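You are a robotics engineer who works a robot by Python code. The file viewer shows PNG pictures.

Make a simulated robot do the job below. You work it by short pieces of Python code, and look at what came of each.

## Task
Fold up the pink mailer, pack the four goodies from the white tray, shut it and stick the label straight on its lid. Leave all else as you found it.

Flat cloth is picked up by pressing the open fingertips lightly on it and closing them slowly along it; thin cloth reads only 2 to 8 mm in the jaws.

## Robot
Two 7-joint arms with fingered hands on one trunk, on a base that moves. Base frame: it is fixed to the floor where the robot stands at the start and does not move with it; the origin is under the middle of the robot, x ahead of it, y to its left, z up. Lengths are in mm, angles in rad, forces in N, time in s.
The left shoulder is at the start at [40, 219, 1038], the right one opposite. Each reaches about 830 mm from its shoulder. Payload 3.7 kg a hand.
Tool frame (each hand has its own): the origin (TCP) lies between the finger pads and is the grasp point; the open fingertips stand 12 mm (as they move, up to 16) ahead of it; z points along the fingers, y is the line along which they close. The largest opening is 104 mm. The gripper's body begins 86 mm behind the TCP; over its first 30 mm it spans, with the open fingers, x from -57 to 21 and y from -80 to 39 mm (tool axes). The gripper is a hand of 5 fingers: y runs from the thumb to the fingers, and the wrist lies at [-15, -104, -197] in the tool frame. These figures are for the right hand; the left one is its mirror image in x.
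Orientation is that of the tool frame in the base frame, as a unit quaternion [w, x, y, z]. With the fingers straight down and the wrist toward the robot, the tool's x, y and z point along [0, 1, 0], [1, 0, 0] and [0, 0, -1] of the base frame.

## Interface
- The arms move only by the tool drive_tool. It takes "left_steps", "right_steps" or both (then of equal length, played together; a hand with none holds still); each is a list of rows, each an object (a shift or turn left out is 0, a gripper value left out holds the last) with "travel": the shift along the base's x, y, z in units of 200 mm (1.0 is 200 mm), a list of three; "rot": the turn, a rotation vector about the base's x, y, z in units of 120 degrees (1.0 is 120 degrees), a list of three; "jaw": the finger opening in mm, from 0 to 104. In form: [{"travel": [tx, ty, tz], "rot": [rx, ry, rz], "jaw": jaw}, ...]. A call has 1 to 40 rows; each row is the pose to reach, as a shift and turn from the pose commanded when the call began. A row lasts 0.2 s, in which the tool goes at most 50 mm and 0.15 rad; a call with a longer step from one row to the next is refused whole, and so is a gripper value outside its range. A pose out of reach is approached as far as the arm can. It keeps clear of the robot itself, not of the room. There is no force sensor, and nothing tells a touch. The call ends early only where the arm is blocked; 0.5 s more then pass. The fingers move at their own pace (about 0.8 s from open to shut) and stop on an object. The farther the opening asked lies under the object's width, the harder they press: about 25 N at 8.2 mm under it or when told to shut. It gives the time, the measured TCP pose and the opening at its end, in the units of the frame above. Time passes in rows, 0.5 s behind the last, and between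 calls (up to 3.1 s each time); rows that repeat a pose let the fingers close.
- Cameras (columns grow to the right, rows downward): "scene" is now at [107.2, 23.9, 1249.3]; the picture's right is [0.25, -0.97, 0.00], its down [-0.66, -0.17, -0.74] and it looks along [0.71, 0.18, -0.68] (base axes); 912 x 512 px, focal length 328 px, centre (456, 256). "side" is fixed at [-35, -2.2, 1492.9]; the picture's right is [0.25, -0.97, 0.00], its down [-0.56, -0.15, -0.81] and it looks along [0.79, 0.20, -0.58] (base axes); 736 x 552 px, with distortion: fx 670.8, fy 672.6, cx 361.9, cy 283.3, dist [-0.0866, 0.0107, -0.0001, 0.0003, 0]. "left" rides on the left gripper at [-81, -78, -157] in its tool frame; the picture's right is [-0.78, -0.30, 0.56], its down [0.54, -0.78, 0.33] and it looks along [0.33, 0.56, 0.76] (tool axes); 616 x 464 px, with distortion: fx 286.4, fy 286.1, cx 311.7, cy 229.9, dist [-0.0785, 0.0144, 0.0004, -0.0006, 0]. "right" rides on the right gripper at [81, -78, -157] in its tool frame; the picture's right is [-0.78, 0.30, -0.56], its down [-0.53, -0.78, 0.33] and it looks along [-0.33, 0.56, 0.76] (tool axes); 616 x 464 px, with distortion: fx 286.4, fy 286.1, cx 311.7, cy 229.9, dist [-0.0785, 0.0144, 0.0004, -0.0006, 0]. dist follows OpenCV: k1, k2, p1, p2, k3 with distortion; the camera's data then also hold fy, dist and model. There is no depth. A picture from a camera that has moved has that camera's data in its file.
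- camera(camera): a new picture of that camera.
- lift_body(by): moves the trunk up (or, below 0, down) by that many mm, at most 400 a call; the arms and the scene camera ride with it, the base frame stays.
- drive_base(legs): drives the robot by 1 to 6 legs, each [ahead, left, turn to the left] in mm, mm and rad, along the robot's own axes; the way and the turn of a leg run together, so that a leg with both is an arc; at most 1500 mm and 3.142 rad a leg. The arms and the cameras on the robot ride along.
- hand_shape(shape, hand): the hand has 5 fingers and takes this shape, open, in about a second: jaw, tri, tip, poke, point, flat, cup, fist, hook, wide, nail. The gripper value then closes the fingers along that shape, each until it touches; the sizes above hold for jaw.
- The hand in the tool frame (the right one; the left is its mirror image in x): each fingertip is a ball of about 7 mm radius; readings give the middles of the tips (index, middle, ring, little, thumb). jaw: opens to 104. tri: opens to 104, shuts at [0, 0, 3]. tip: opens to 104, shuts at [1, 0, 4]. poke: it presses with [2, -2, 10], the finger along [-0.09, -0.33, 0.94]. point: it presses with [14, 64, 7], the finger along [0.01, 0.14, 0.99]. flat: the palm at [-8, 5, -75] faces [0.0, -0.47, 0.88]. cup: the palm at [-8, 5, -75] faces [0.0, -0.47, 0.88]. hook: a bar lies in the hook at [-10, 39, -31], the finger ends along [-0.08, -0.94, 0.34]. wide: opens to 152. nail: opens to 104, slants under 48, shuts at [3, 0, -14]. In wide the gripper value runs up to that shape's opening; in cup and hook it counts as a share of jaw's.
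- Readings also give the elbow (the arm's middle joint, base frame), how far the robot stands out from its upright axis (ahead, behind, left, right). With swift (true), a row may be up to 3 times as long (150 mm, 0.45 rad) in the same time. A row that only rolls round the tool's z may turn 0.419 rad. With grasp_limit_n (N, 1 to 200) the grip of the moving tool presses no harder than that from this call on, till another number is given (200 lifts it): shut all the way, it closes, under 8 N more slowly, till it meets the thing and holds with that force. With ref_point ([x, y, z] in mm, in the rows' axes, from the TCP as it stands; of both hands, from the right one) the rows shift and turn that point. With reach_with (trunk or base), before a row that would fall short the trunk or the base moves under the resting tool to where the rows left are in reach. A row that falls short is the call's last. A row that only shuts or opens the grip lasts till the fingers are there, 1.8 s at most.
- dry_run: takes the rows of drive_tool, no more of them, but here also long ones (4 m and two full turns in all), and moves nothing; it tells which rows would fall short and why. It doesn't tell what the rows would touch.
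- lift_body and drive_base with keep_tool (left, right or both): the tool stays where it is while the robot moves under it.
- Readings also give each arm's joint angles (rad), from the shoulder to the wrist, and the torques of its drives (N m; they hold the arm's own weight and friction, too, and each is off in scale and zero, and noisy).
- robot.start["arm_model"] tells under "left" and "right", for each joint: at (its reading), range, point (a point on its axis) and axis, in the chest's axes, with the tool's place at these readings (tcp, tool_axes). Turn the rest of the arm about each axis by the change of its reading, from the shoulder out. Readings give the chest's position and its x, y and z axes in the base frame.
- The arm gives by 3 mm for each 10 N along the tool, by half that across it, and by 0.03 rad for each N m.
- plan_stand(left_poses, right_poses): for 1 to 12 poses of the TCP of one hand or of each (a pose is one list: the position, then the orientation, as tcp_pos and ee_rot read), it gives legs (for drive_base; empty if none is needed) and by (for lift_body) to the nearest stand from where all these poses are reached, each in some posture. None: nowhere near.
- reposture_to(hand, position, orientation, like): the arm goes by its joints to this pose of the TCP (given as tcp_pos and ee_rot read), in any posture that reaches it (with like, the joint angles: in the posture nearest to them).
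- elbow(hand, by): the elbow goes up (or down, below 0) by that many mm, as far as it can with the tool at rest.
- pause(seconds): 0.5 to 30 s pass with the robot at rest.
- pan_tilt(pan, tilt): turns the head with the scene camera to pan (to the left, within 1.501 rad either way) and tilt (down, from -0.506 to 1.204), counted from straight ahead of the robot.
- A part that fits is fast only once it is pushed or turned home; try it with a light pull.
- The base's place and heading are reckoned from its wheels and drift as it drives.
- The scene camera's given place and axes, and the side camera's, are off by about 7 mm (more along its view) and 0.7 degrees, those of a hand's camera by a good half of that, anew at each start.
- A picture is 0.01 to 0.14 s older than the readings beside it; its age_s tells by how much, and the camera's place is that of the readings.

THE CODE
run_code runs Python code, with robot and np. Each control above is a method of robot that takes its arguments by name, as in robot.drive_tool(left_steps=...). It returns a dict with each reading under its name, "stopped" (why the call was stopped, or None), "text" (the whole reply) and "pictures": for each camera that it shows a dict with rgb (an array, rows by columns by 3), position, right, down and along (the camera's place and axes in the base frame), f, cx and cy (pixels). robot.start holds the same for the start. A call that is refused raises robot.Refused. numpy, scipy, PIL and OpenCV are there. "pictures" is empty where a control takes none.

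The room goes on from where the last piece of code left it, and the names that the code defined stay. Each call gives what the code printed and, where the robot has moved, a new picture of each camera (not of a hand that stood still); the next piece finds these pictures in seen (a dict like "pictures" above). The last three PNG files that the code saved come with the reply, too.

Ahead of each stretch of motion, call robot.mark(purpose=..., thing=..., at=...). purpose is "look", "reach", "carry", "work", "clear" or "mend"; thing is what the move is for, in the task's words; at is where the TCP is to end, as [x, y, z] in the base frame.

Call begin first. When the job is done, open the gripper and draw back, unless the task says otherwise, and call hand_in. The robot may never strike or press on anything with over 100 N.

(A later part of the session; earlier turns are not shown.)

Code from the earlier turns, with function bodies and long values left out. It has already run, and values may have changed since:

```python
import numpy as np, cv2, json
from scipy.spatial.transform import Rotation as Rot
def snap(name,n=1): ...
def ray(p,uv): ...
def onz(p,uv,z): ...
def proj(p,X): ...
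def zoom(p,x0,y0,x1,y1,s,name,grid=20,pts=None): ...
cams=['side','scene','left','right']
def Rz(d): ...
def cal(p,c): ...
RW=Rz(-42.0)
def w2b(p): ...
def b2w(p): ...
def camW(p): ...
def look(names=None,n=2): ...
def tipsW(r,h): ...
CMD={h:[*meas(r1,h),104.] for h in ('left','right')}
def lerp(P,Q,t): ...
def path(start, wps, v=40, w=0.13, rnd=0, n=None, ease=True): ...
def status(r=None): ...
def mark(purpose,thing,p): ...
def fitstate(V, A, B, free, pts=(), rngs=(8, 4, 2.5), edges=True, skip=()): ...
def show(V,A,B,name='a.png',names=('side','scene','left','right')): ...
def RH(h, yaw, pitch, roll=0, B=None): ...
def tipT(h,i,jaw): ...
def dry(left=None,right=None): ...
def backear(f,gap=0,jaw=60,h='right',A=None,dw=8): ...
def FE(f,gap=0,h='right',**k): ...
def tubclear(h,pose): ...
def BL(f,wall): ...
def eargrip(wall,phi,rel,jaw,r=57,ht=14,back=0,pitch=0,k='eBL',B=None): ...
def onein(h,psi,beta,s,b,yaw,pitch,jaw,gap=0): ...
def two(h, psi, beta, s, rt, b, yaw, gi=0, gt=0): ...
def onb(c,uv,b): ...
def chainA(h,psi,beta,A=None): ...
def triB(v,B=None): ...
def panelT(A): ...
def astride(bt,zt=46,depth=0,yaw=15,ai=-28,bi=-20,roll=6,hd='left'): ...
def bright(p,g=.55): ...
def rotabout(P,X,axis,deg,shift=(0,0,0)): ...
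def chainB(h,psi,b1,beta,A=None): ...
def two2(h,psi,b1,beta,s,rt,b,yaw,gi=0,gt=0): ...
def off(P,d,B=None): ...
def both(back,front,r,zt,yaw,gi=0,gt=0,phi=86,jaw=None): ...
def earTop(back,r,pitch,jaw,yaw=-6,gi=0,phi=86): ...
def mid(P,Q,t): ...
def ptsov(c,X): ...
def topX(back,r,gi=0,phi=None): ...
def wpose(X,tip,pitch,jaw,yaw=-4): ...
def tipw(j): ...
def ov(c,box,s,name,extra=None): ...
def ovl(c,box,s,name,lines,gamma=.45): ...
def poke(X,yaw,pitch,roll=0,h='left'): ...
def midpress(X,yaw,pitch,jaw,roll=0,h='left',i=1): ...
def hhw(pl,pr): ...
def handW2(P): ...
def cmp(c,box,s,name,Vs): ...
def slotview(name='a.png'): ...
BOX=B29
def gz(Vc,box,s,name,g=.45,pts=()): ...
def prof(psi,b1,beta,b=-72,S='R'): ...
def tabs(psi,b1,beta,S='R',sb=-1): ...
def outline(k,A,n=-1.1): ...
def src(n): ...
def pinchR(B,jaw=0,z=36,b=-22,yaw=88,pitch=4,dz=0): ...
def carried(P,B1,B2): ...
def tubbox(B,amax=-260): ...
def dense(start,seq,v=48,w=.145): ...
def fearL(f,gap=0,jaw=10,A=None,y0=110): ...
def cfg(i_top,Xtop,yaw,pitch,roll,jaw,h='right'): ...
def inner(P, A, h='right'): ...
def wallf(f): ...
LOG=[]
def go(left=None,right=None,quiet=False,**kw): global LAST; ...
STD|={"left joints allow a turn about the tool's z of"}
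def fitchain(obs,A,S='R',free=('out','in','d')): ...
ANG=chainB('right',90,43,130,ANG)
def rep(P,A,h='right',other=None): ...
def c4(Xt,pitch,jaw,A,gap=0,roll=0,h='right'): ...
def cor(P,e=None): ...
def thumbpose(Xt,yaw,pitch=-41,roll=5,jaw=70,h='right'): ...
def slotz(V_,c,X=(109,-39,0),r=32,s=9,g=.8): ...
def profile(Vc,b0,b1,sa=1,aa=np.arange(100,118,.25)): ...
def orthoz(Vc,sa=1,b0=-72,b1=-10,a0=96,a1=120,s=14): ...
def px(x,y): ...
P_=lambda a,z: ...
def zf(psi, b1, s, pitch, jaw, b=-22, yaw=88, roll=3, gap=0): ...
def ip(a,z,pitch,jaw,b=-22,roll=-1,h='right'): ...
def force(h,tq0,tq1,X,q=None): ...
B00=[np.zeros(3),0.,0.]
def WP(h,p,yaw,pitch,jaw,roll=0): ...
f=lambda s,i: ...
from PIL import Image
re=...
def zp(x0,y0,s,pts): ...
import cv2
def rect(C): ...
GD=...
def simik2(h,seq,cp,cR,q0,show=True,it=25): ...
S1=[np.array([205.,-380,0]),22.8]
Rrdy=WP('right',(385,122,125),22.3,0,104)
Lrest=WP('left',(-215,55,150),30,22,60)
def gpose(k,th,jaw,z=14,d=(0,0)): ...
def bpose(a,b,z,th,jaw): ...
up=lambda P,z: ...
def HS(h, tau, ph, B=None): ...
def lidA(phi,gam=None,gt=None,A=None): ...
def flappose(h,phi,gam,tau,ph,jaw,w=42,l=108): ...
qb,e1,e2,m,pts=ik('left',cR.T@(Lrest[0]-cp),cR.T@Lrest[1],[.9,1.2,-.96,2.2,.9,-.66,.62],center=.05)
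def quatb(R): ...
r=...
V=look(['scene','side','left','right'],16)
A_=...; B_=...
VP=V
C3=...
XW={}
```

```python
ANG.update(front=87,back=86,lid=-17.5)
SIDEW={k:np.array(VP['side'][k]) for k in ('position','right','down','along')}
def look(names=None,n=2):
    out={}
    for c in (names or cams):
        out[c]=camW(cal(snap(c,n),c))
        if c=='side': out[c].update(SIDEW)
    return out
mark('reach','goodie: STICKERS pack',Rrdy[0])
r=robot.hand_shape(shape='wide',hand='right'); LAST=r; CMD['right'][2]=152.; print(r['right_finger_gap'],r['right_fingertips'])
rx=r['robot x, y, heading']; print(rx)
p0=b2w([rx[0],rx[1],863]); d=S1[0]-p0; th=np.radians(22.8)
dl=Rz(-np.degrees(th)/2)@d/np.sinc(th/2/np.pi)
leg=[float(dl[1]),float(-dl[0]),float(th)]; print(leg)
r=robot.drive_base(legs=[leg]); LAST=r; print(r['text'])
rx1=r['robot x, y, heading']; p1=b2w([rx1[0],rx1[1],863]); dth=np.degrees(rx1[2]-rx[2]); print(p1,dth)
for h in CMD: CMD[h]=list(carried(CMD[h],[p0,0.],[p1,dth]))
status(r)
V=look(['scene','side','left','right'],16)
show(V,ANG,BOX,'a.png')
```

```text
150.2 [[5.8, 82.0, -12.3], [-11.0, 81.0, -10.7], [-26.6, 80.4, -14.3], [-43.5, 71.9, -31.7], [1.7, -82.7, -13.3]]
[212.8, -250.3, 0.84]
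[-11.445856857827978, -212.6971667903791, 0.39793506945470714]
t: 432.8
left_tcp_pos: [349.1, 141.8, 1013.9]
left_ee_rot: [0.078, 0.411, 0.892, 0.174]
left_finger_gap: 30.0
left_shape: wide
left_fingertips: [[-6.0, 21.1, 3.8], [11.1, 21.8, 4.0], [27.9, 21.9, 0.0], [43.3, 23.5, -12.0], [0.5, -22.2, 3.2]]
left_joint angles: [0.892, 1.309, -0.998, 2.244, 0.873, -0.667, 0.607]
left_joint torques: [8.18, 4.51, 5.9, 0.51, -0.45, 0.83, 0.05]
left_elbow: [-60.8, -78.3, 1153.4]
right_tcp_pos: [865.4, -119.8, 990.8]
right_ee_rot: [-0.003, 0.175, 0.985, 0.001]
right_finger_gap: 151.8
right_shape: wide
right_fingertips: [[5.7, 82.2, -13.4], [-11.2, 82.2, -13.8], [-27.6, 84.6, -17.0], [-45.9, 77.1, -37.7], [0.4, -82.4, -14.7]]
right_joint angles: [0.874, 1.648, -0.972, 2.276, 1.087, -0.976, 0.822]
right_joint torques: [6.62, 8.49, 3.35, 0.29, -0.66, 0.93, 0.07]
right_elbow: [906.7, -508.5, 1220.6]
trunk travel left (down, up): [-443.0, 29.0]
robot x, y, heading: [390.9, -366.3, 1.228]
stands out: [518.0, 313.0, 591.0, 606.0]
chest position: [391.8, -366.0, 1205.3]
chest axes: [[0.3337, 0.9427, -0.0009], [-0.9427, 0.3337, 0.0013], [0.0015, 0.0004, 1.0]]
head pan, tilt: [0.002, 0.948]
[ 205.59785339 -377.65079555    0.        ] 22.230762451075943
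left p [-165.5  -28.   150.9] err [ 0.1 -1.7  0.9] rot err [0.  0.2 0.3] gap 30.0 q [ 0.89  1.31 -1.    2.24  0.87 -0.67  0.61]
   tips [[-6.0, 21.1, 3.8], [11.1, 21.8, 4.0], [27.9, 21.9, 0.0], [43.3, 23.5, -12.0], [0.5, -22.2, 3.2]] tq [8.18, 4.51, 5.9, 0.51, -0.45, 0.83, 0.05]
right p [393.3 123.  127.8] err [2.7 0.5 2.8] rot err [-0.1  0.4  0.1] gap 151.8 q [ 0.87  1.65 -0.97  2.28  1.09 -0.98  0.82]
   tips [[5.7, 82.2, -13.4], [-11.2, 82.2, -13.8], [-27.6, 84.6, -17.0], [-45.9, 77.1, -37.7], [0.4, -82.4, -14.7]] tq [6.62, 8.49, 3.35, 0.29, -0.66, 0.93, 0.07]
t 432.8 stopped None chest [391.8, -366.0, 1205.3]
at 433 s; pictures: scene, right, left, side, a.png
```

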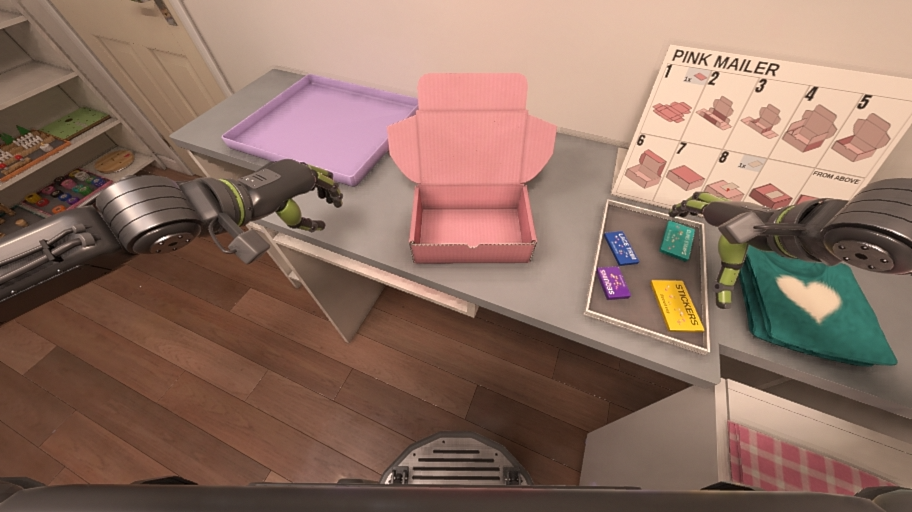

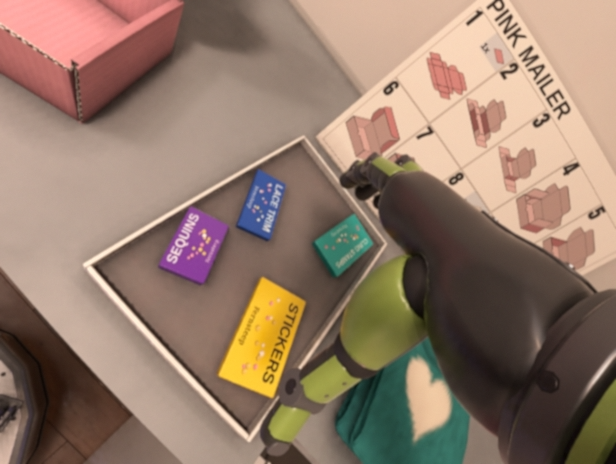

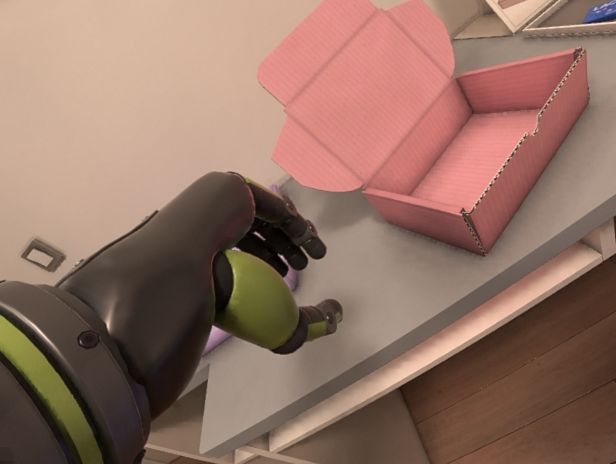

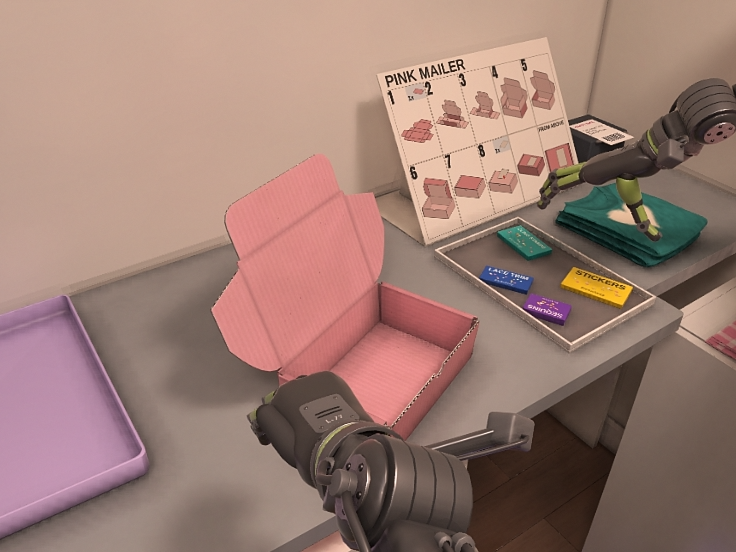

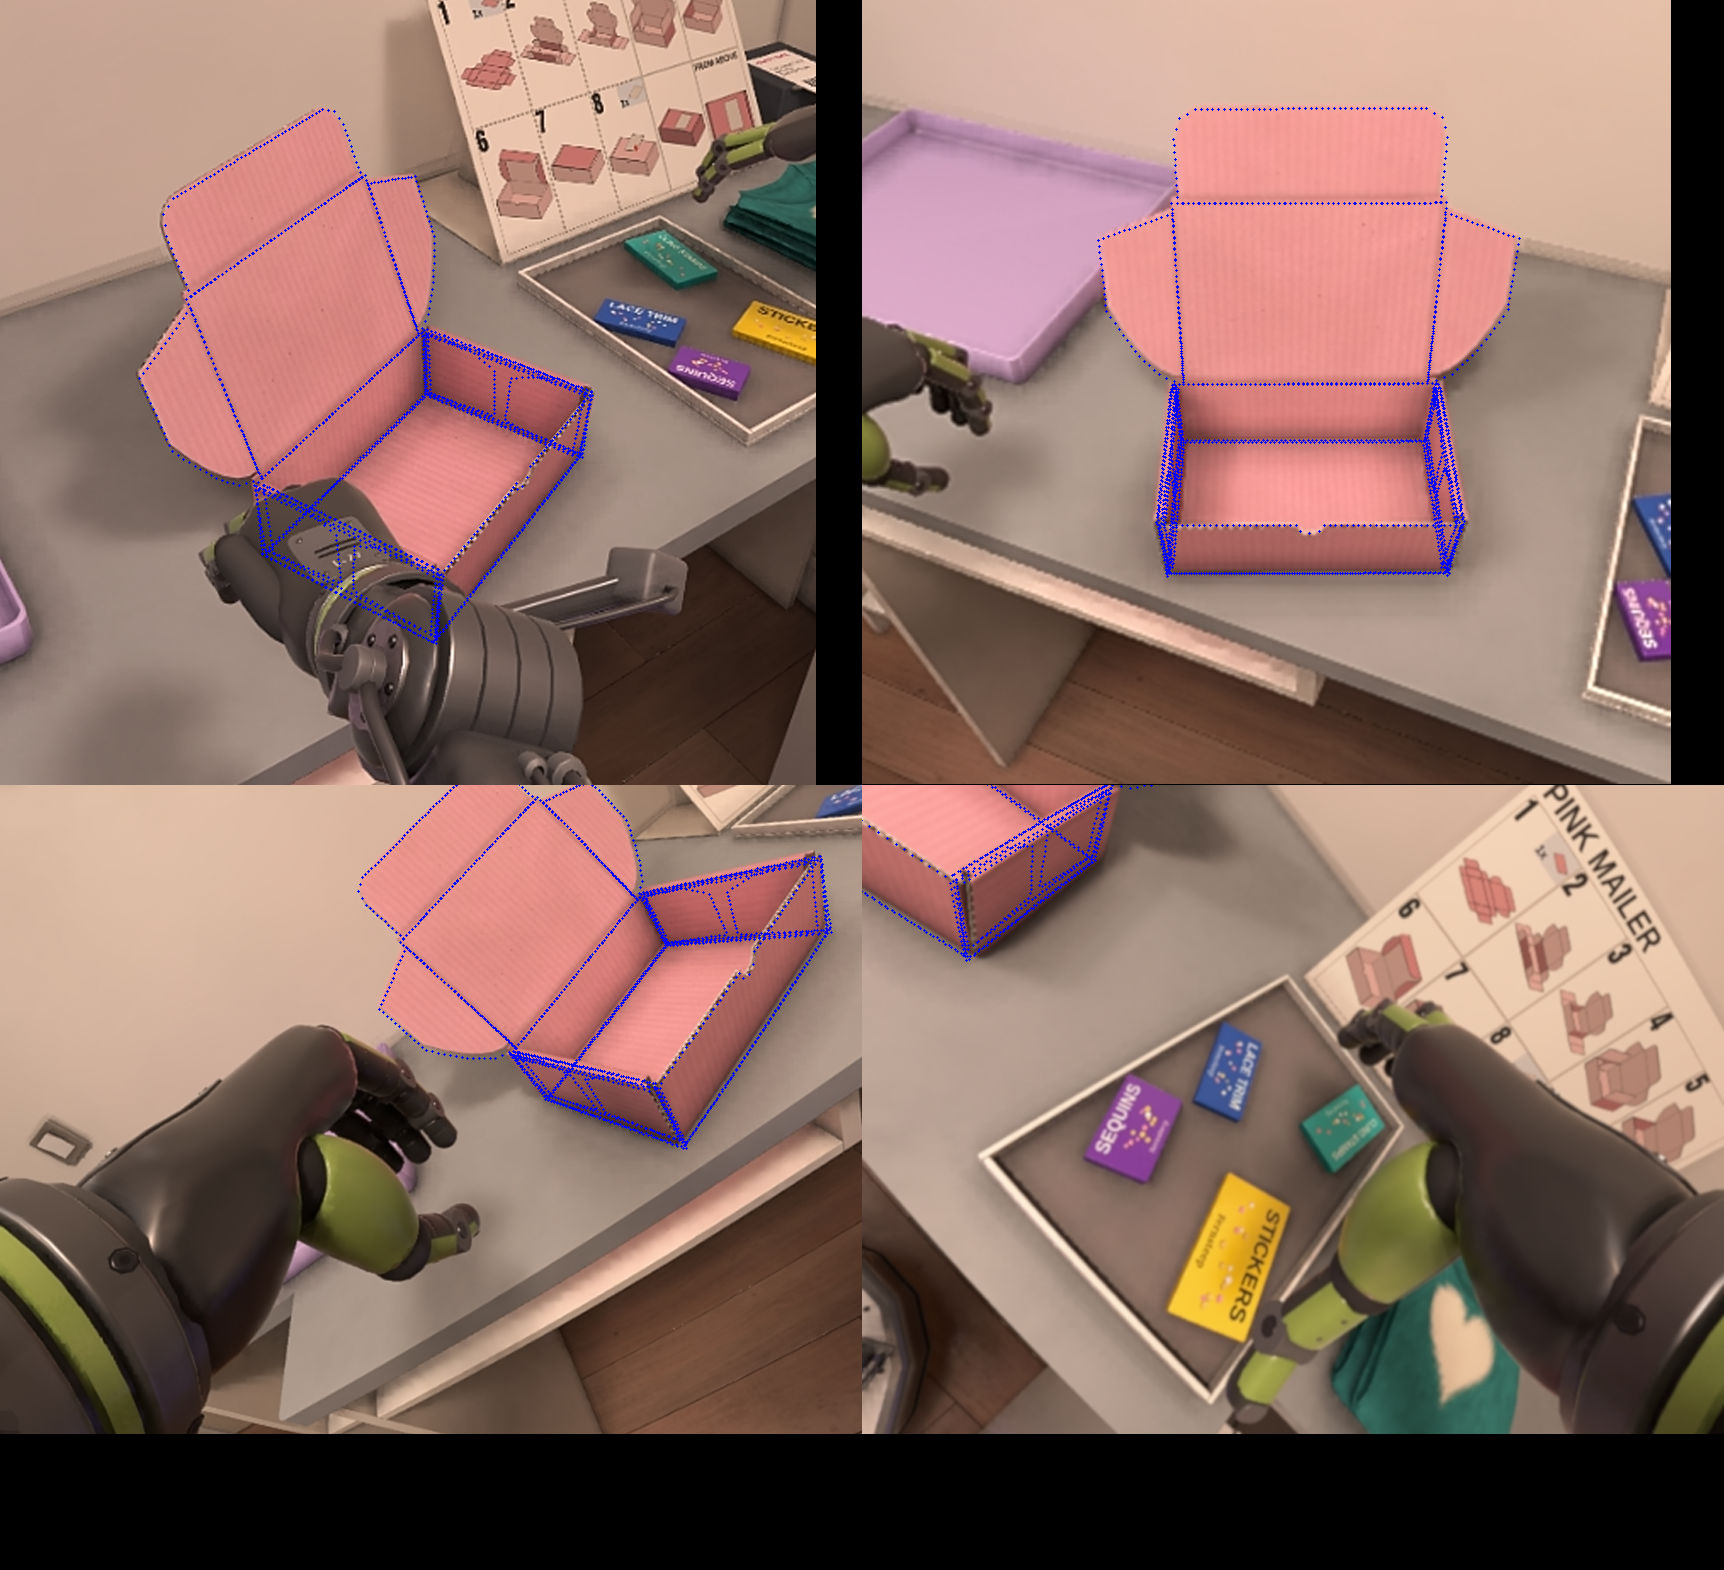

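```python
def gcorners(g,z=None):
    R=Rz(g['yaw']); z=g['top'] if z is None else z
    return np.array([R@[sx*g['W']/2,sy*g['L']/2,0]+np.r_[g['c'],z] for sx,sy in ((-1,1),(1,1),(1,-1),(-1,-1))])
def gshow(Vc,box,s,name,keys=None,extra=()):
    x0,y0,x1,y1=box; im=cv2.resize(Vc['rgb'][y0:y1,x0:x1],None,fx=s,fy=s,interpolation=cv2.INTER_CUBIC)
    for k in (keys or GD):
        for u,v in proj(Vc,gcorners(GD[k])): cv2.drawMarker(im,(int((u-x0+.5)*s),int((v-y0+.5)*s)),(255,0,0),cv2.MARKER_CROSS,12,1)
    for X in extra:
        u,v=proj(Vc,np.array([X],float))[0]; cv2.drawMarker(im,(int((u-x0+.5)*s),int((v-y0+.5)*s)),(0,255,0),cv2.MARKER_CROSS,12,1)
    if name: Image.fromarray(im).save(name)
    return im
TRAY=[(278.3,337.7,14.4),(475.8,339.5,14.4),(480.4,43.1,14.4),(283.5,41.6,14.4)]
gshow(V['right'],(70,120,400,450),4,'a.png',extra=TRAY)
gshow(V['scene'],(575,190,725,360),7,'b.png',extra=TRAY)
for l in LOG:
    if 'left_shape: wide' in l:
        g=float(re.search(r'left_finger_gap: ([\d.]+)',l).group(1))
        if g>85: print(g,re.search(r'left_fingertips: (.*)',l).group(1))
```

```text
146.7 [[-6.0, 81.1, -11.9], [11.1, 80.7, -11.5], [28.3, 82.1, -15.3], [45.0, 75.6, -35.5], [0.0, -81.2, -12.9]]
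147.3 [[-6.0, 81.1, -11.9], [11.9, 82.1, -12.1], [28.3, 82.1, -15.3], [45.0, 75.6, -35.5], [0.0, -81.2, -12.9]]
112.5 [[-5.0, 55.7, 1.1], [10.8, 77.4, -7.9], [27.4, 63.4, -1.9], [42.8, 61.2, -21.1], [-0.5, -51.9, 1.3]]
111.3 [[-5.8, 59.8, 2.4], [12.4, 76.6, -3.6], [26.7, 56.2, -0.1], [43.5, 54.7, -17.1], [-0.6, -62.3, 0.4]]
110.8 [[-4.5, 58.2, 3.1], [11.1, 69.6, -1.2], [26.8, 62.8, -1.3], [41.8, 55.2, -18.5], [-0.4, -61.4, 1.5]]
110.8 [[-6.0, 60.1, 3.6], [11.2, 63.4, 1.9], [26.7, 63.4, -1.8], [41.5, 55.4, -18.7], [0.1, -63.8, -1.6]]
99.6 [[-5.1, 49.3, 5.5], [10.6, 60.9, 1.5], [27.6, 52.7, 0.8], [43.0, 53.7, -16.8], [-0.4, -55.8, 3.4]]
100.3 [[-4.8, 47.4, 5.2], [11.8, 59.7, 1.9], [26.7, 48.9, -0.2], [42.6, 51.3, -16.0], [-0.4, -55.8, 3.4]]
100.3 [[-4.8, 47.4, 5.2], [11.8, 59.7, 1.9], [26.7, 48.9, -0.2], [42.6, 51.3, -16.0], [-0.4, -55.8, 3.4]]
100.2 [[-5.5, 48.9, 6.3], [11.8, 59.7, 1.9], [26.7, 48.9, -0.2], [42.6, 51.3, -16.0], [-0.4, -55.8, 3.4]]
100.2 [[-5.5, 48.9, 6.3], [11.8, 59.7, 1.9], [26.7, 48.9, -0.2], [42.6, 51.3, -16.0], [-0.2, -57.1, 3.4]]
100.1 [[-5.1, 49.3, 5.0], [11.8, 59.7, 1.9], [26.7, 48.9, -0.2], [42.6, 51.3, -16.0], [-0.4, -56.2, 3.1]]
100.0 [[-6.0, 49.8, 4.7], [11.8, 59.7, 1.9], [26.7, 48.9, -0.2], [42.6, 51.3, -16.0], [0.1, -56.8, 2.3]]
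100.1 [[-6.0, 49.8, 4.7], [11.8, 59.7, 1.9], [26.7, 48.9, -0.2], [42.6, 51.3, -16.0], [-0.1, -56.9, 2.3]]
100.1 [[-6.0, 49.8, 4.7], [11.8, 59.7, 1.9], [26.7, 48.9, -0.2], [42.6, 51.3, -16.0], [-0.1, -56.9, 2.3]]
100.1 [[-6.0, 49.8, 4.7], [11.8, 59.7, 1.9], [26.7, 48.9, -0.2], [42.6, 51.3, -16.0], [-0.1, -56.9, 2.3]]
100.0 [[-6.0, 49.8, 4.7], [11.8, 59.7, 1.9], [26.7, 48.9, -0.2], [42.6, 51.3, -16.0], [-0.1, -56.9, 2.3]]
100.0 [[-6.0, 49.8, 4.7], [9.5, 61.4, 2.3], [26.7, 48.9, -0.2], [42.6, 51.3, -16.0], [0.2, -57.1, 3.2]]
106.3 [[-5.9, 59.0, 3.3], [10.5, 62.5, 2.0], [26.8, 59.5, -0.1], [43.1, 56.5, -18.4], [0.0, -60.6, 1.6]]
107.5 [[-5.7, 60.0, 1.6], [10.9, 61.9, 3.0], [26.9, 61.4, 0.2], [43.6, 57.7, -20.2], [-0.2, -60.6, 1.4]]
105.2 [[-5.7, 60.0, 1.6], [10.4, 61.7, 2.9], [26.9, 61.4, 0.2], [43.6, 57.7, -20.2], [-0.4, -61.9, 0.7]]
108.0 [[-5.7, 60.0, 1.6], [10.4, 60.1, 1.3], [26.9, 61.4, 0.2], [43.6, 57.7, -20.2], [0.1, -61.5, 1.3]]
100.5 [[-5.7, 60.0, 1.6], [9.9, 60.3, 3.6], [26.9, 61.4, 0.2], [43.6, 57.7, -20.2], [0.6, -57.5, 2.2]]
103.2 [[-5.7, 60.0, 1.6], [11.2, 62.1, 3.1], [26.9, 61.4, 0.2], [43.6, 57.7, -20.2], [-0.3, -65.2, -3.1]]
102.9 [[-5.7, 60.0, 1.6], [11.2, 62.1, 3.1], [26.9, 61.4, 0.2], [43.6, 57.7, -20.2], [-0.3, -65.2, -3.1]]
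102.8 [[-5.7, 60.0, 1.6], [11.2, 62.1, 3.1], [26.9, 61.4, 0.2], [43.6, 57.7, -20.2], [-0.3, -65.2, -3.1]]
106.1 [[-5.7, 60.0, 1.6], [11.2, 62.1, 3.1], [26.9, 61.4, 0.2], [43.6, 57.7, -20.2], [0.0, -60.8, 1.1]]
106.8 [[-5.7, 60.0, 1.6], [11.2, 62.1, 3.1], [26.9, 61.4, 0.2], [43.6, 57.7, -20.2], [0.0, -60.8, 1.1]]
107.4 [[-5.7, 60.0, 1.6], [11.2, 62.1, 3.1], [26.9, 61.4, 0.2], [43.6, 57.7, -20.2], [0.0, -60.8, 1.1]]
107.7 [[-5.7, 60.0, 1.6], [11.2, 62.1, 3.1], [26.9, 61.4, 0.2], [43.6, 57.7, -20.2], [0.0, -60.8, 1.1]]
103.6 [[-6.1, 57.7, 2.8], [11.5, 59.1, 3.9], [26.9, 58.7, 1.8], [42.4, 54.7, -17.1], [-0.3, -58.8, 1.9]]
103.6 [[-6.1, 57.7, 2.8], [11.5, 59.1, 3.9], [26.9, 58.7, 1.8], [42.4, 54.7, -17.1], [-0.3, -58.8, 1.9]]
103.6 [[-6.1, 57.7, 2.8], [11.5, 59.1, 3.9], [26.9, 58.7, 1.8], [42.4, 54.7, -17.1], [-0.3, -58.8, 1.9]]
103.6 [[-6.1, 57.7, 2.8], [11.5, 59.1, 3.9], [26.9, 58.7, 1.8], [42.4, 54.7, -17.1], [-0.3, -58.8, 1.9]]
103.6 [[-6.1, 57.7, 2.8], [11.5, 59.1, 3.9], [26.9, 58.7, 1.8], [42.4, 54.7, -17.1], [-0.3, -58.8, 1.9]]
103.6 [[-6.1, 57.7, 2.8], [11.5, 59.1, 3.9], [26.9, 58.7, 1.8], [42.4, 54.7, -17.1], [-0.3, -58.8, 1.9]]
103.6 [[-6.1, 57.7, 2.8], [11.5, 59.1, 3.9], [26.9, 58.7, 1.8], [42.4, 54.7, -17.1], [-0.3, -58.8, 1.9]]
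at 433 s; pictures: a.png, b.png
```

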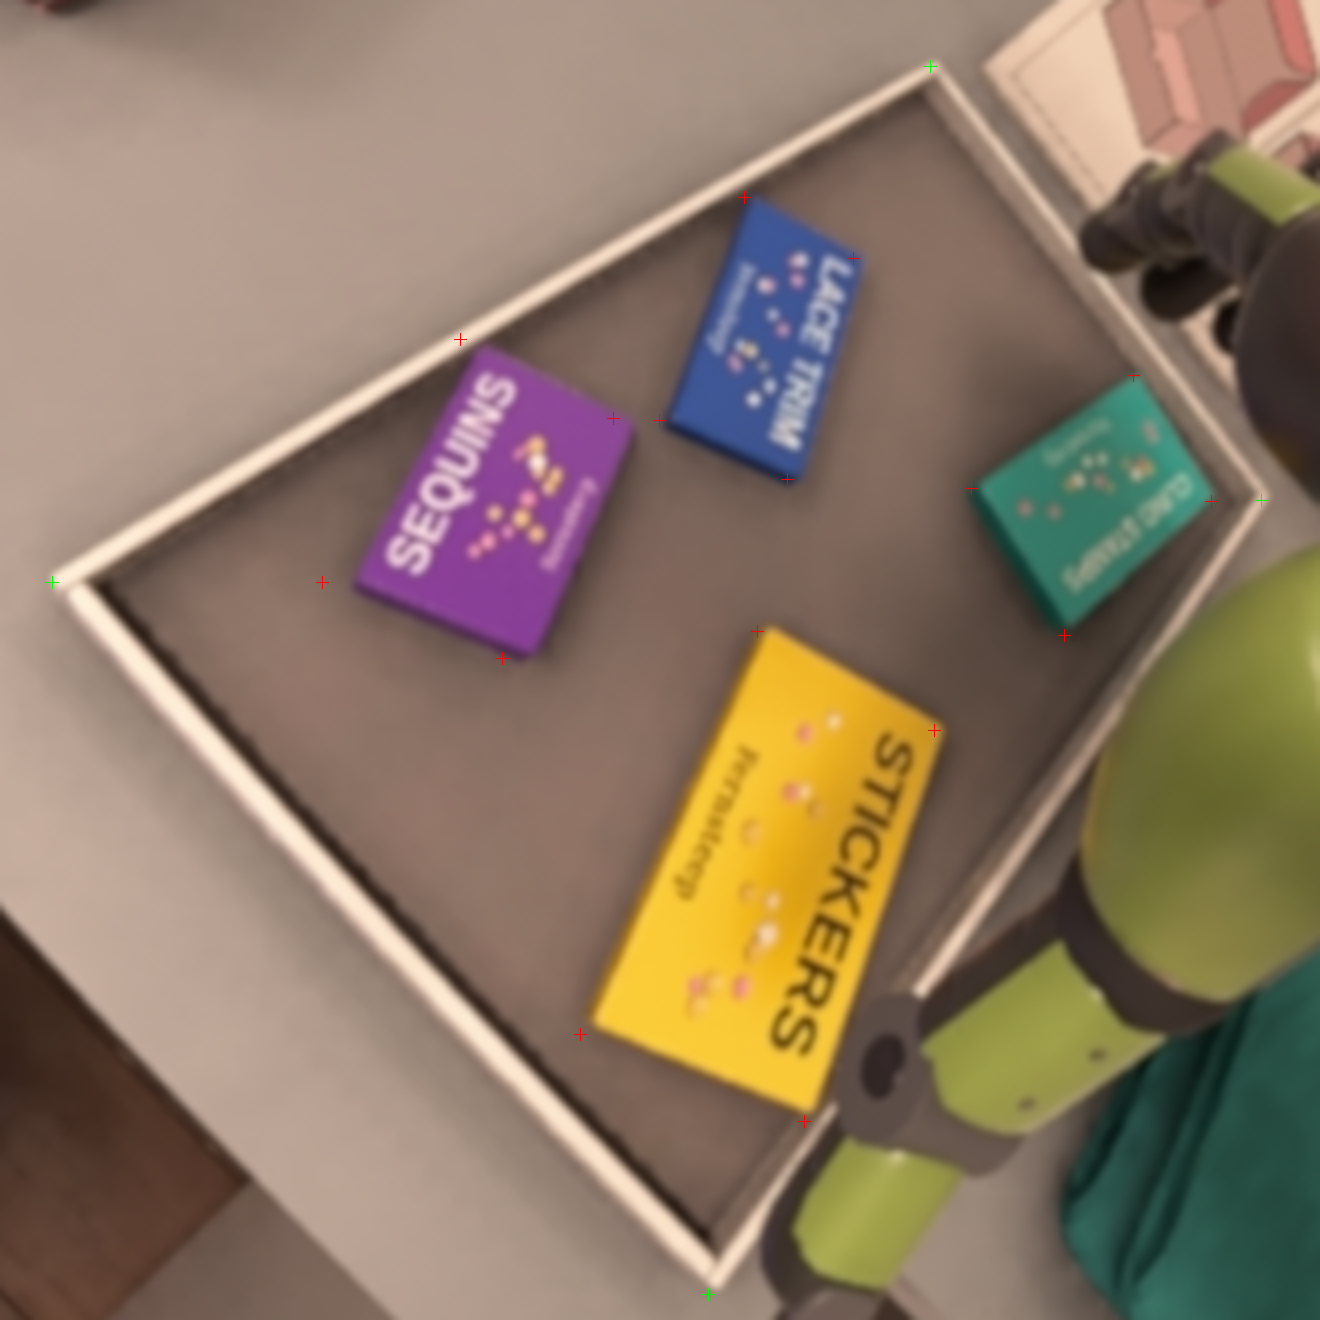

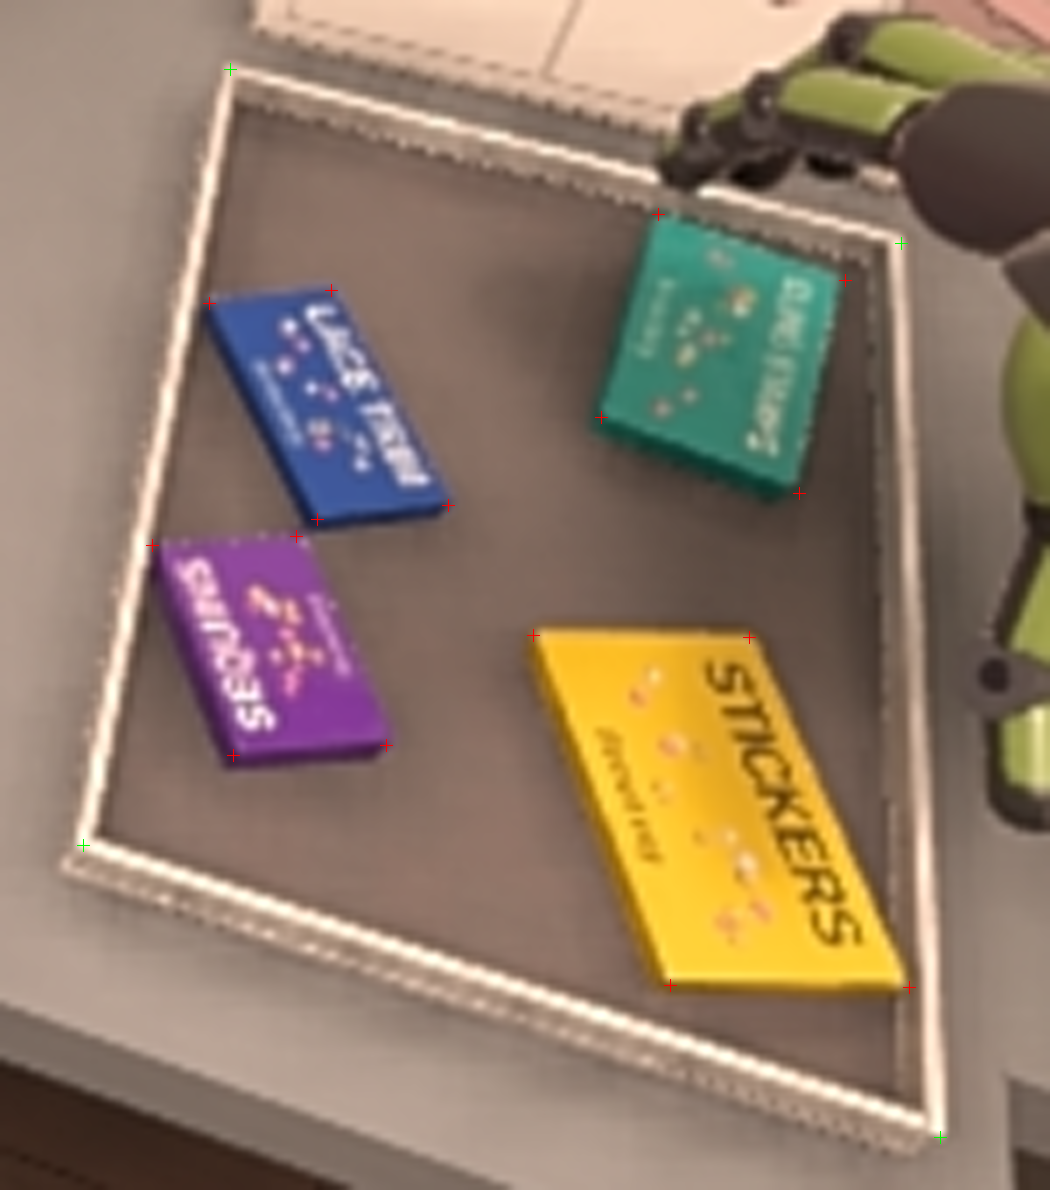

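```python
rc=dict(purple=[(482,342),(635,422),(535,648),(355,578)],blue=[(755,197),(866,255),(800,475),(668,413)],teal=[(1137,375),(1215,497),(1070,627),(978,484)],yellow=[(770,625),(945,725),(814,1115),(592,1020)],tray=[(933,62),(1265,495),(714,1290),(55,580)])
s2=dict(purple=[(158,543),(308,538),(391,742),(235,753)],blue=[(210,297),(335,287),(449,502),(317,515)],teal=[(657,210),(847,273),(797,483),(598,415)],yellow=[(534,630),(753,632),(908,985),(668,980)],tray=[(228,65),(902,238),(944,1135),(78,848)])
def tri(v):
    o=[c['position'] for c,_ in v]; d=[ray(c,uv).ravel() for c,uv in v]; M=sum(np.eye(3)-np.outer(x,x)/(x@x) for x in d); return np.linalg.solve(M,sum((np.eye(3)-np.outer(x,x)/(x@x))@p for x,p in zip(d,o)))
sdg=dict(teal=[(217,176),(405,121),(658,316),(466,376)],blue=[(131,443),(512,541),(458,645),(78,538)][::1],yellow=[(826,452),(1305,620),(1221,764),(727,588)])
for k in rc:
    C=np.array([tri([(V['right'],p),(V['scene'],q)]) for p,q in zip(zp(70,120,4,rc[k]),zp(575,190,7,s2[k]))]); print(k,rect(C),C[:,2].round(1))
    for z in (11,14): 
        C=np.array([onz(V['right'],p,z).ravel() for p in zp(70,120,4,rc[k])]); print('   right only z',z,rect(C))
Image.fromarray(np.hstack([gz(V['side'],(515,285,580,335),10,None,g=.8),gz(V['side'],(555,262,640,312),10,None,g=.8)])).save('a.png')
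print(V['right']['position'])
```

```text
purple (array([319.2, 123.4]), np.float64(62.4), np.float64(41.8), np.float64(28.1), np.float64(27.2)) [15.1 15.5 10.3 11.3]
   right only z 11 (array([318.4, 124.9]), np.float64(64.8), np.float64(41.9), np.float64(27.6), np.float64(28.0))
   right only z 14 (array([318.7, 123.7]), np.float64(64.1), np.float64(41.5), np.float64(27.6), np.float64(28.0))
blue (array([323.4, 216.3]), np.float64(78.5), np.float64(39.7), np.float64(30.0), np.float64(30.7)) [10.7 12.6  8.2 12.4]
   right only z 11 (array([323.1, 217. ]), np.float64(79.4), np.float64(39.6), np.float64(29.4), np.float64(31.2))
   right only z 14 (array([323.4, 214.8]), np.float64(78.5), np.float64(39.1), np.float64(29.4), np.float64(31.2))
teal (array([428.8, 281.5]), np.float64(87.7), np.float64(51.4), np.float64(-7.4), np.float64(-15.5)) [ 7.7 17.8 13.1  7.2]
   right only z 11 (array([429.3, 282.1]), np.float64(90.2), np.float64(52.6), np.float64(-7.8), np.float64(-6.7))
   right only z 14 (array([428.4, 279.2]), np.float64(89.2), np.float64(52.1), np.float64(-7.8), np.float64(-6.7))
yellow (array([431.3, 121.2]), np.float64(101.2), np.float64(58.4), np.float64(21.6), np.float64(21.4)) [8.5 9.2 9.3 9.1]
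   right only z 11 (array([430.6, 120.5]), np.float64(100.6), np.float64(58.5), np.float64(21.7), np.float64(21.3))
   right only z 14 (array([429.7, 119.4]), np.float64(99.4), np.float64(57.9), np.float64(21.7), np.float64(21.3))
tray (array([378.4, 190. ]), np.float64(293.4), np.float64(196.7), np.float64(1.5), np.float64(-0.5)) [14.7 21.6 13.5 11.4]
   right only z 11 (array([379.6, 194.6]), np.float64(302.2), np.float64(200.5), np.float64(1.1), np.float64(0.7))
   right only z 14 (array([379.3, 192.7]), np.float64(298.8), np.float64(198.2), np.float64(1.1), np.float64(0.7))
[347.8001127   20.0183519  281.43543131]
at 433 s; pictures: a.png
```

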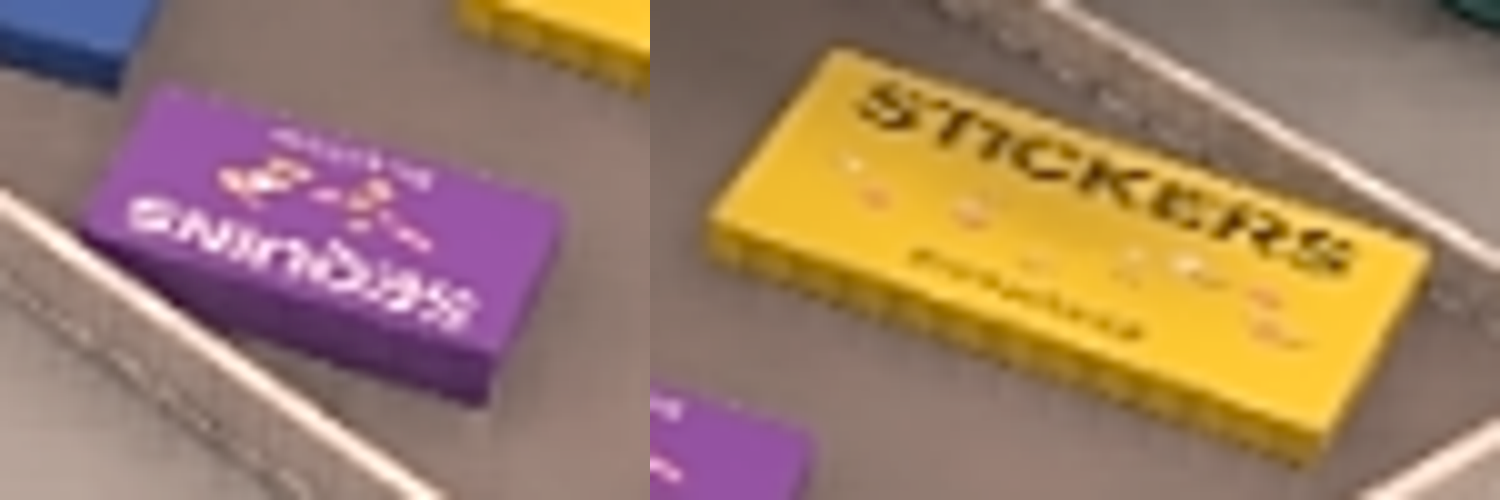

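```python
GD=dict(teal=dict(c=np.array([429.0,281.3]),L=90,W=52.5,yaw=-7.5,top=11.5),blue=dict(c=np.array([323.1,216.5]),L=79,W=39.5,yaw=30,top=11),purple=dict(c=np.array([318.6,124.3]),L=64.5,W=41.7,yaw=27.8,top=12.5),yellow=dict(c=np.array([430.6,120.5]),L=100.5,W=58.4,yaw=21.7,top=10.5))
VR0=V
PR=CMD['right']
eR=np.array([-2.,-.5,-2.])
H=cor(gpose('yellow',0,113,z=38,d=(2,0)),eR)
sR=path(PR,[(*off(H,(-4,0,28)),30),(*H,18)],rnd=1)
dry(right=sR)
mark('reach','goodie: STICKERS pack',H[0])
go(right=sR)
V=look(['scene','side','right'],8)
print(tipsW(LAST,'right').round(1))
gshow(V['right'],(160,100,460,430),4,'a.png',extra=list(tipsW(LAST,'right')));
```

```text
6 rows: every row is in reach
left p [-165.1  -28.8  150.1] err [ 0.5 -2.4  0.1] rot err [-0.1  0.1  0.3] gap 30.0 q [ 0.89  1.31 -1.    2.24  0.87 -0.67  0.61]
   tips [[-6.0, 21.1, 3.8], [11.1, 21.8, 4.0], [27.9, 21.9, 0.0], [43.3, 23.5, -12.0], [0.5, -22.2, 3.2]] tq [7.84, 4.66, 5.96, 0.7, -0.37, 0.88, 0.04]
right p [429.9 119.4  38. ] err [3.2 0.2 2. ] rot err [-0.   0.3  0.2] gap 111.9 q [ 0.72  1.68 -1.18  2.18  0.8  -0.66  0.94]
   tips [[6.2, 62.5, 1.0], [-11.1, 63.5, 2.0], [-26.8, 65.0, -2.1], [-43.0, 61.0, -21.9], [0.1, -64.1, -1.3]] tq [5.56, 9.74, 3.43, 0.92, -0.47, 0.84, -0.02]
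t 435.0 stopped None chest [391.8, -366.9, 1206.0]
[[400.9 175.1  37.1]
 [416.6 182.5  36. ]
 [430.6 189.7  40.1]
 [447.2 192.   59.8]
 [453.7  59.9  39.2]]
at 435 s; pictures: scene, right, side, a.png
```

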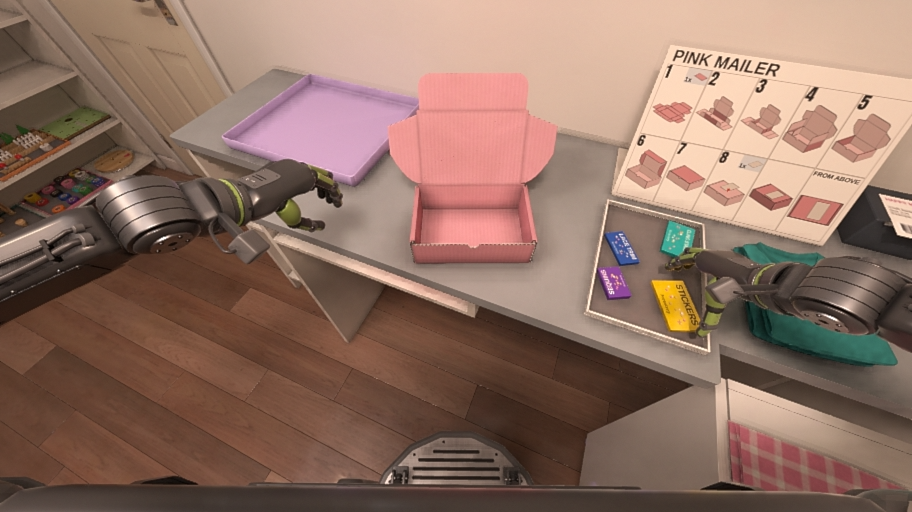

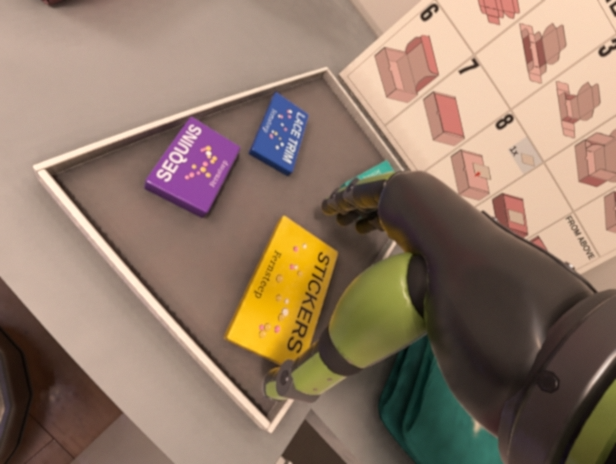

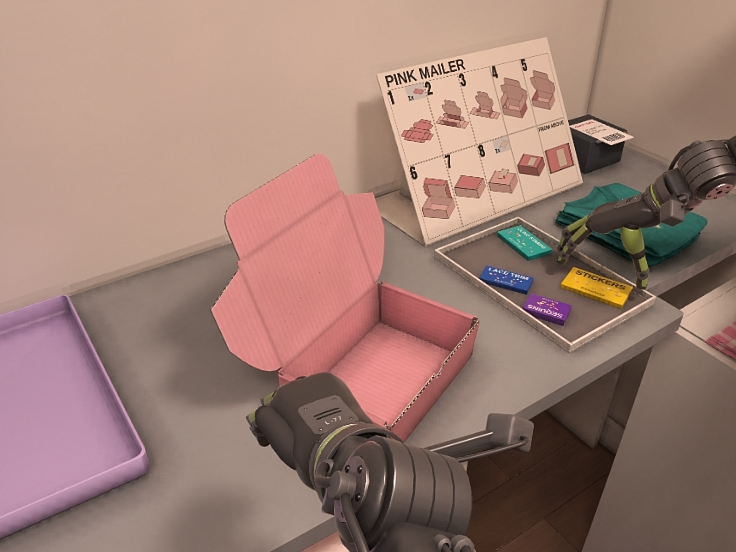

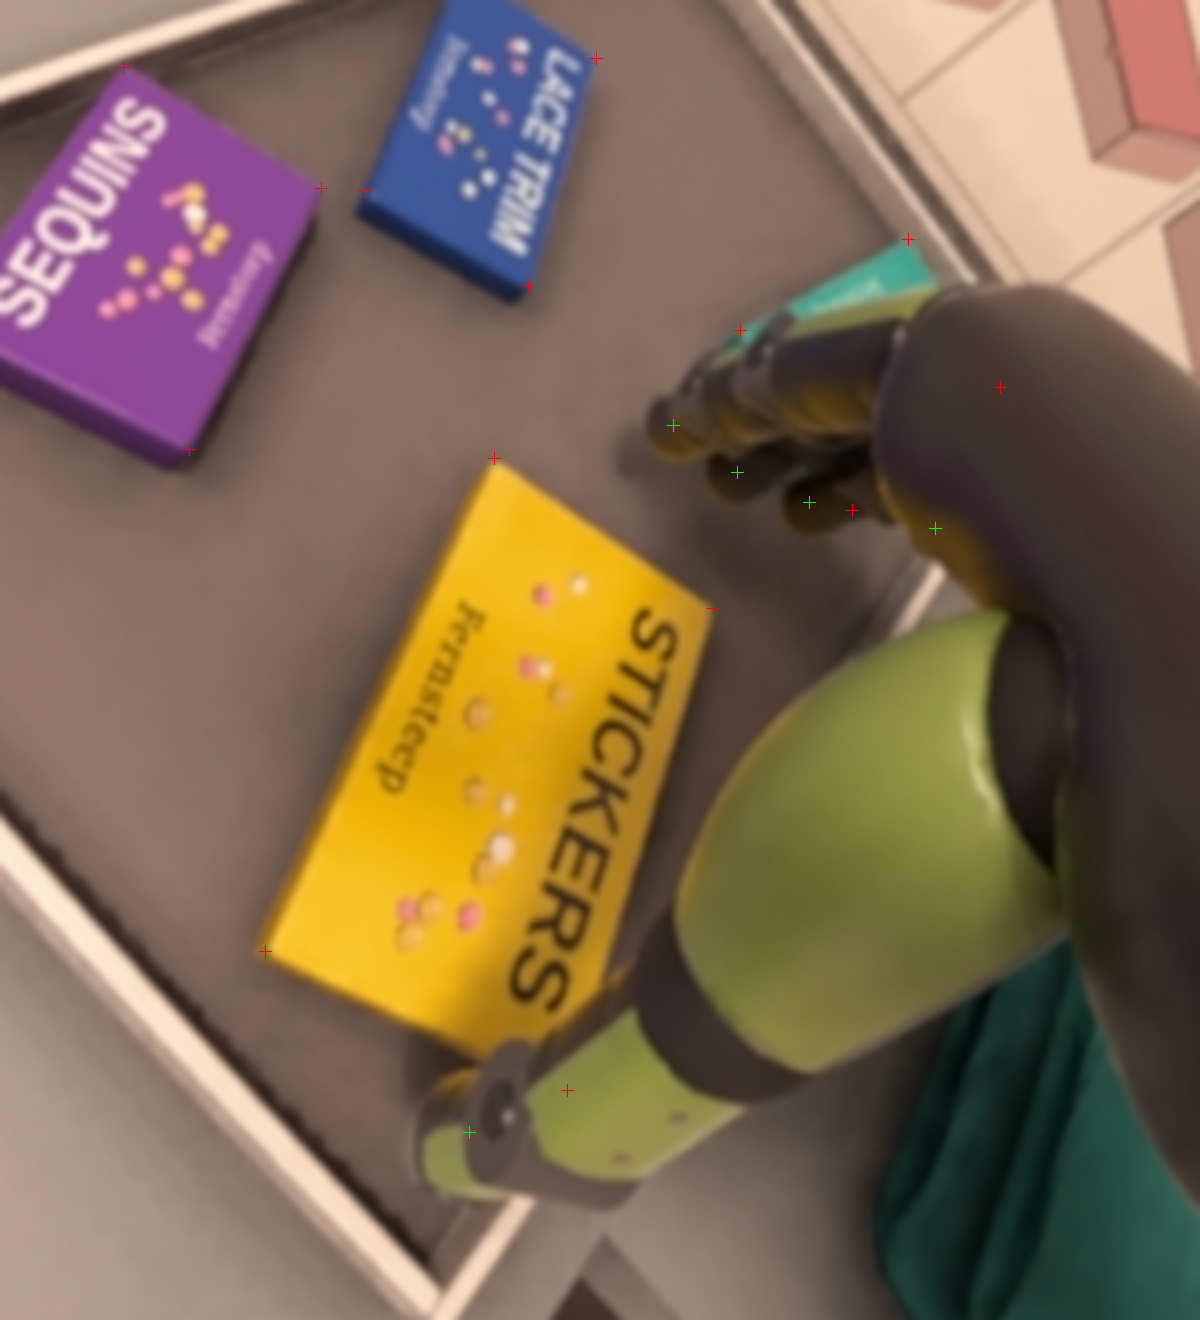

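```python
def gpose(k,th,jaw,z=14,d=(0,0),pitch=.8):
    g=GD[k]; R=RH('right',g['yaw']+th,pitch,0,B=B00); return (np.r_[g['c'],z]+R@np.array([d[0],d[1],0]),R,jaw)
PR=CMD['right']; eR=np.array([-3.,-.3,-2.]); tq0=LAST['right_joint torques']
G=cor(gpose('yellow',0,109,z=12,d=(2,0)),eR)
mark('reach','goodie: STICKERS pack',G[0])
go(right=[lerp(PR,G,.5),lerp(PR,G,.85),G,(G[0],G[1],88),(G[0],G[1],88)],grasp_limit_n=12)
V=look(['scene','side','right'],4)
print(tipsW(LAST,'right').round(1),force('right',tq0,LAST['right_joint torques'],G[0]))
gshow(V['right'],(160,130,460,430),4,'a.png',extra=list(tipsW(LAST,'right')));
```

```text
left p [-165.2  -29.2  150.2] err [ 0.3 -2.8  0.2] rot err [-0.1  0.1  0.3] gap 30.0 q [ 0.89  1.31 -1.    2.24  0.87 -0.67  0.61]
   tips [[-6.0, 21.1, 3.8], [11.1, 21.8, 4.0], [27.9, 21.9, 0.0], [43.3, 23.5, -12.0], [0.5, -22.2, 3.2]] tq [8.08, 4.63, 5.92, 0.74, -0.42, 0.92, 0.06]
right p [428.9 120.1  14.4] err [3.1 0.6 4.4] rot err [0.4 0.5 0.2] gap 96.4 q [ 0.68  1.64 -1.23  2.15  0.65 -0.61  1.05]
   tips [[5.9, 55.9, 3.7], [-11.4, 56.1, 3.5], [-27.8, 54.5, 0.0], [-43.3, 50.8, -16.0], [-0.5, -55.3, 3.7]] tq [4.6, 10.2, 2.18, 1.21, -0.36, 0.5, 0.07]
t 437.1 stopped None chest [391.4, -367.2, 1206.0]
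[[402.6 169.9  12. ]
 [418.5 176.5  12.1]
 [434.4 181.   15.5]
 [450.4 183.1  31.3]
 [449.9  69.1   9.4]] (array([-0.2,  2.5,  0.6]), array([ 0.1,  0.2, -0.2,  0.1, -0.1, -0. ,  0.1]))
at 437 s; pictures: scene, right, side, a.png
```

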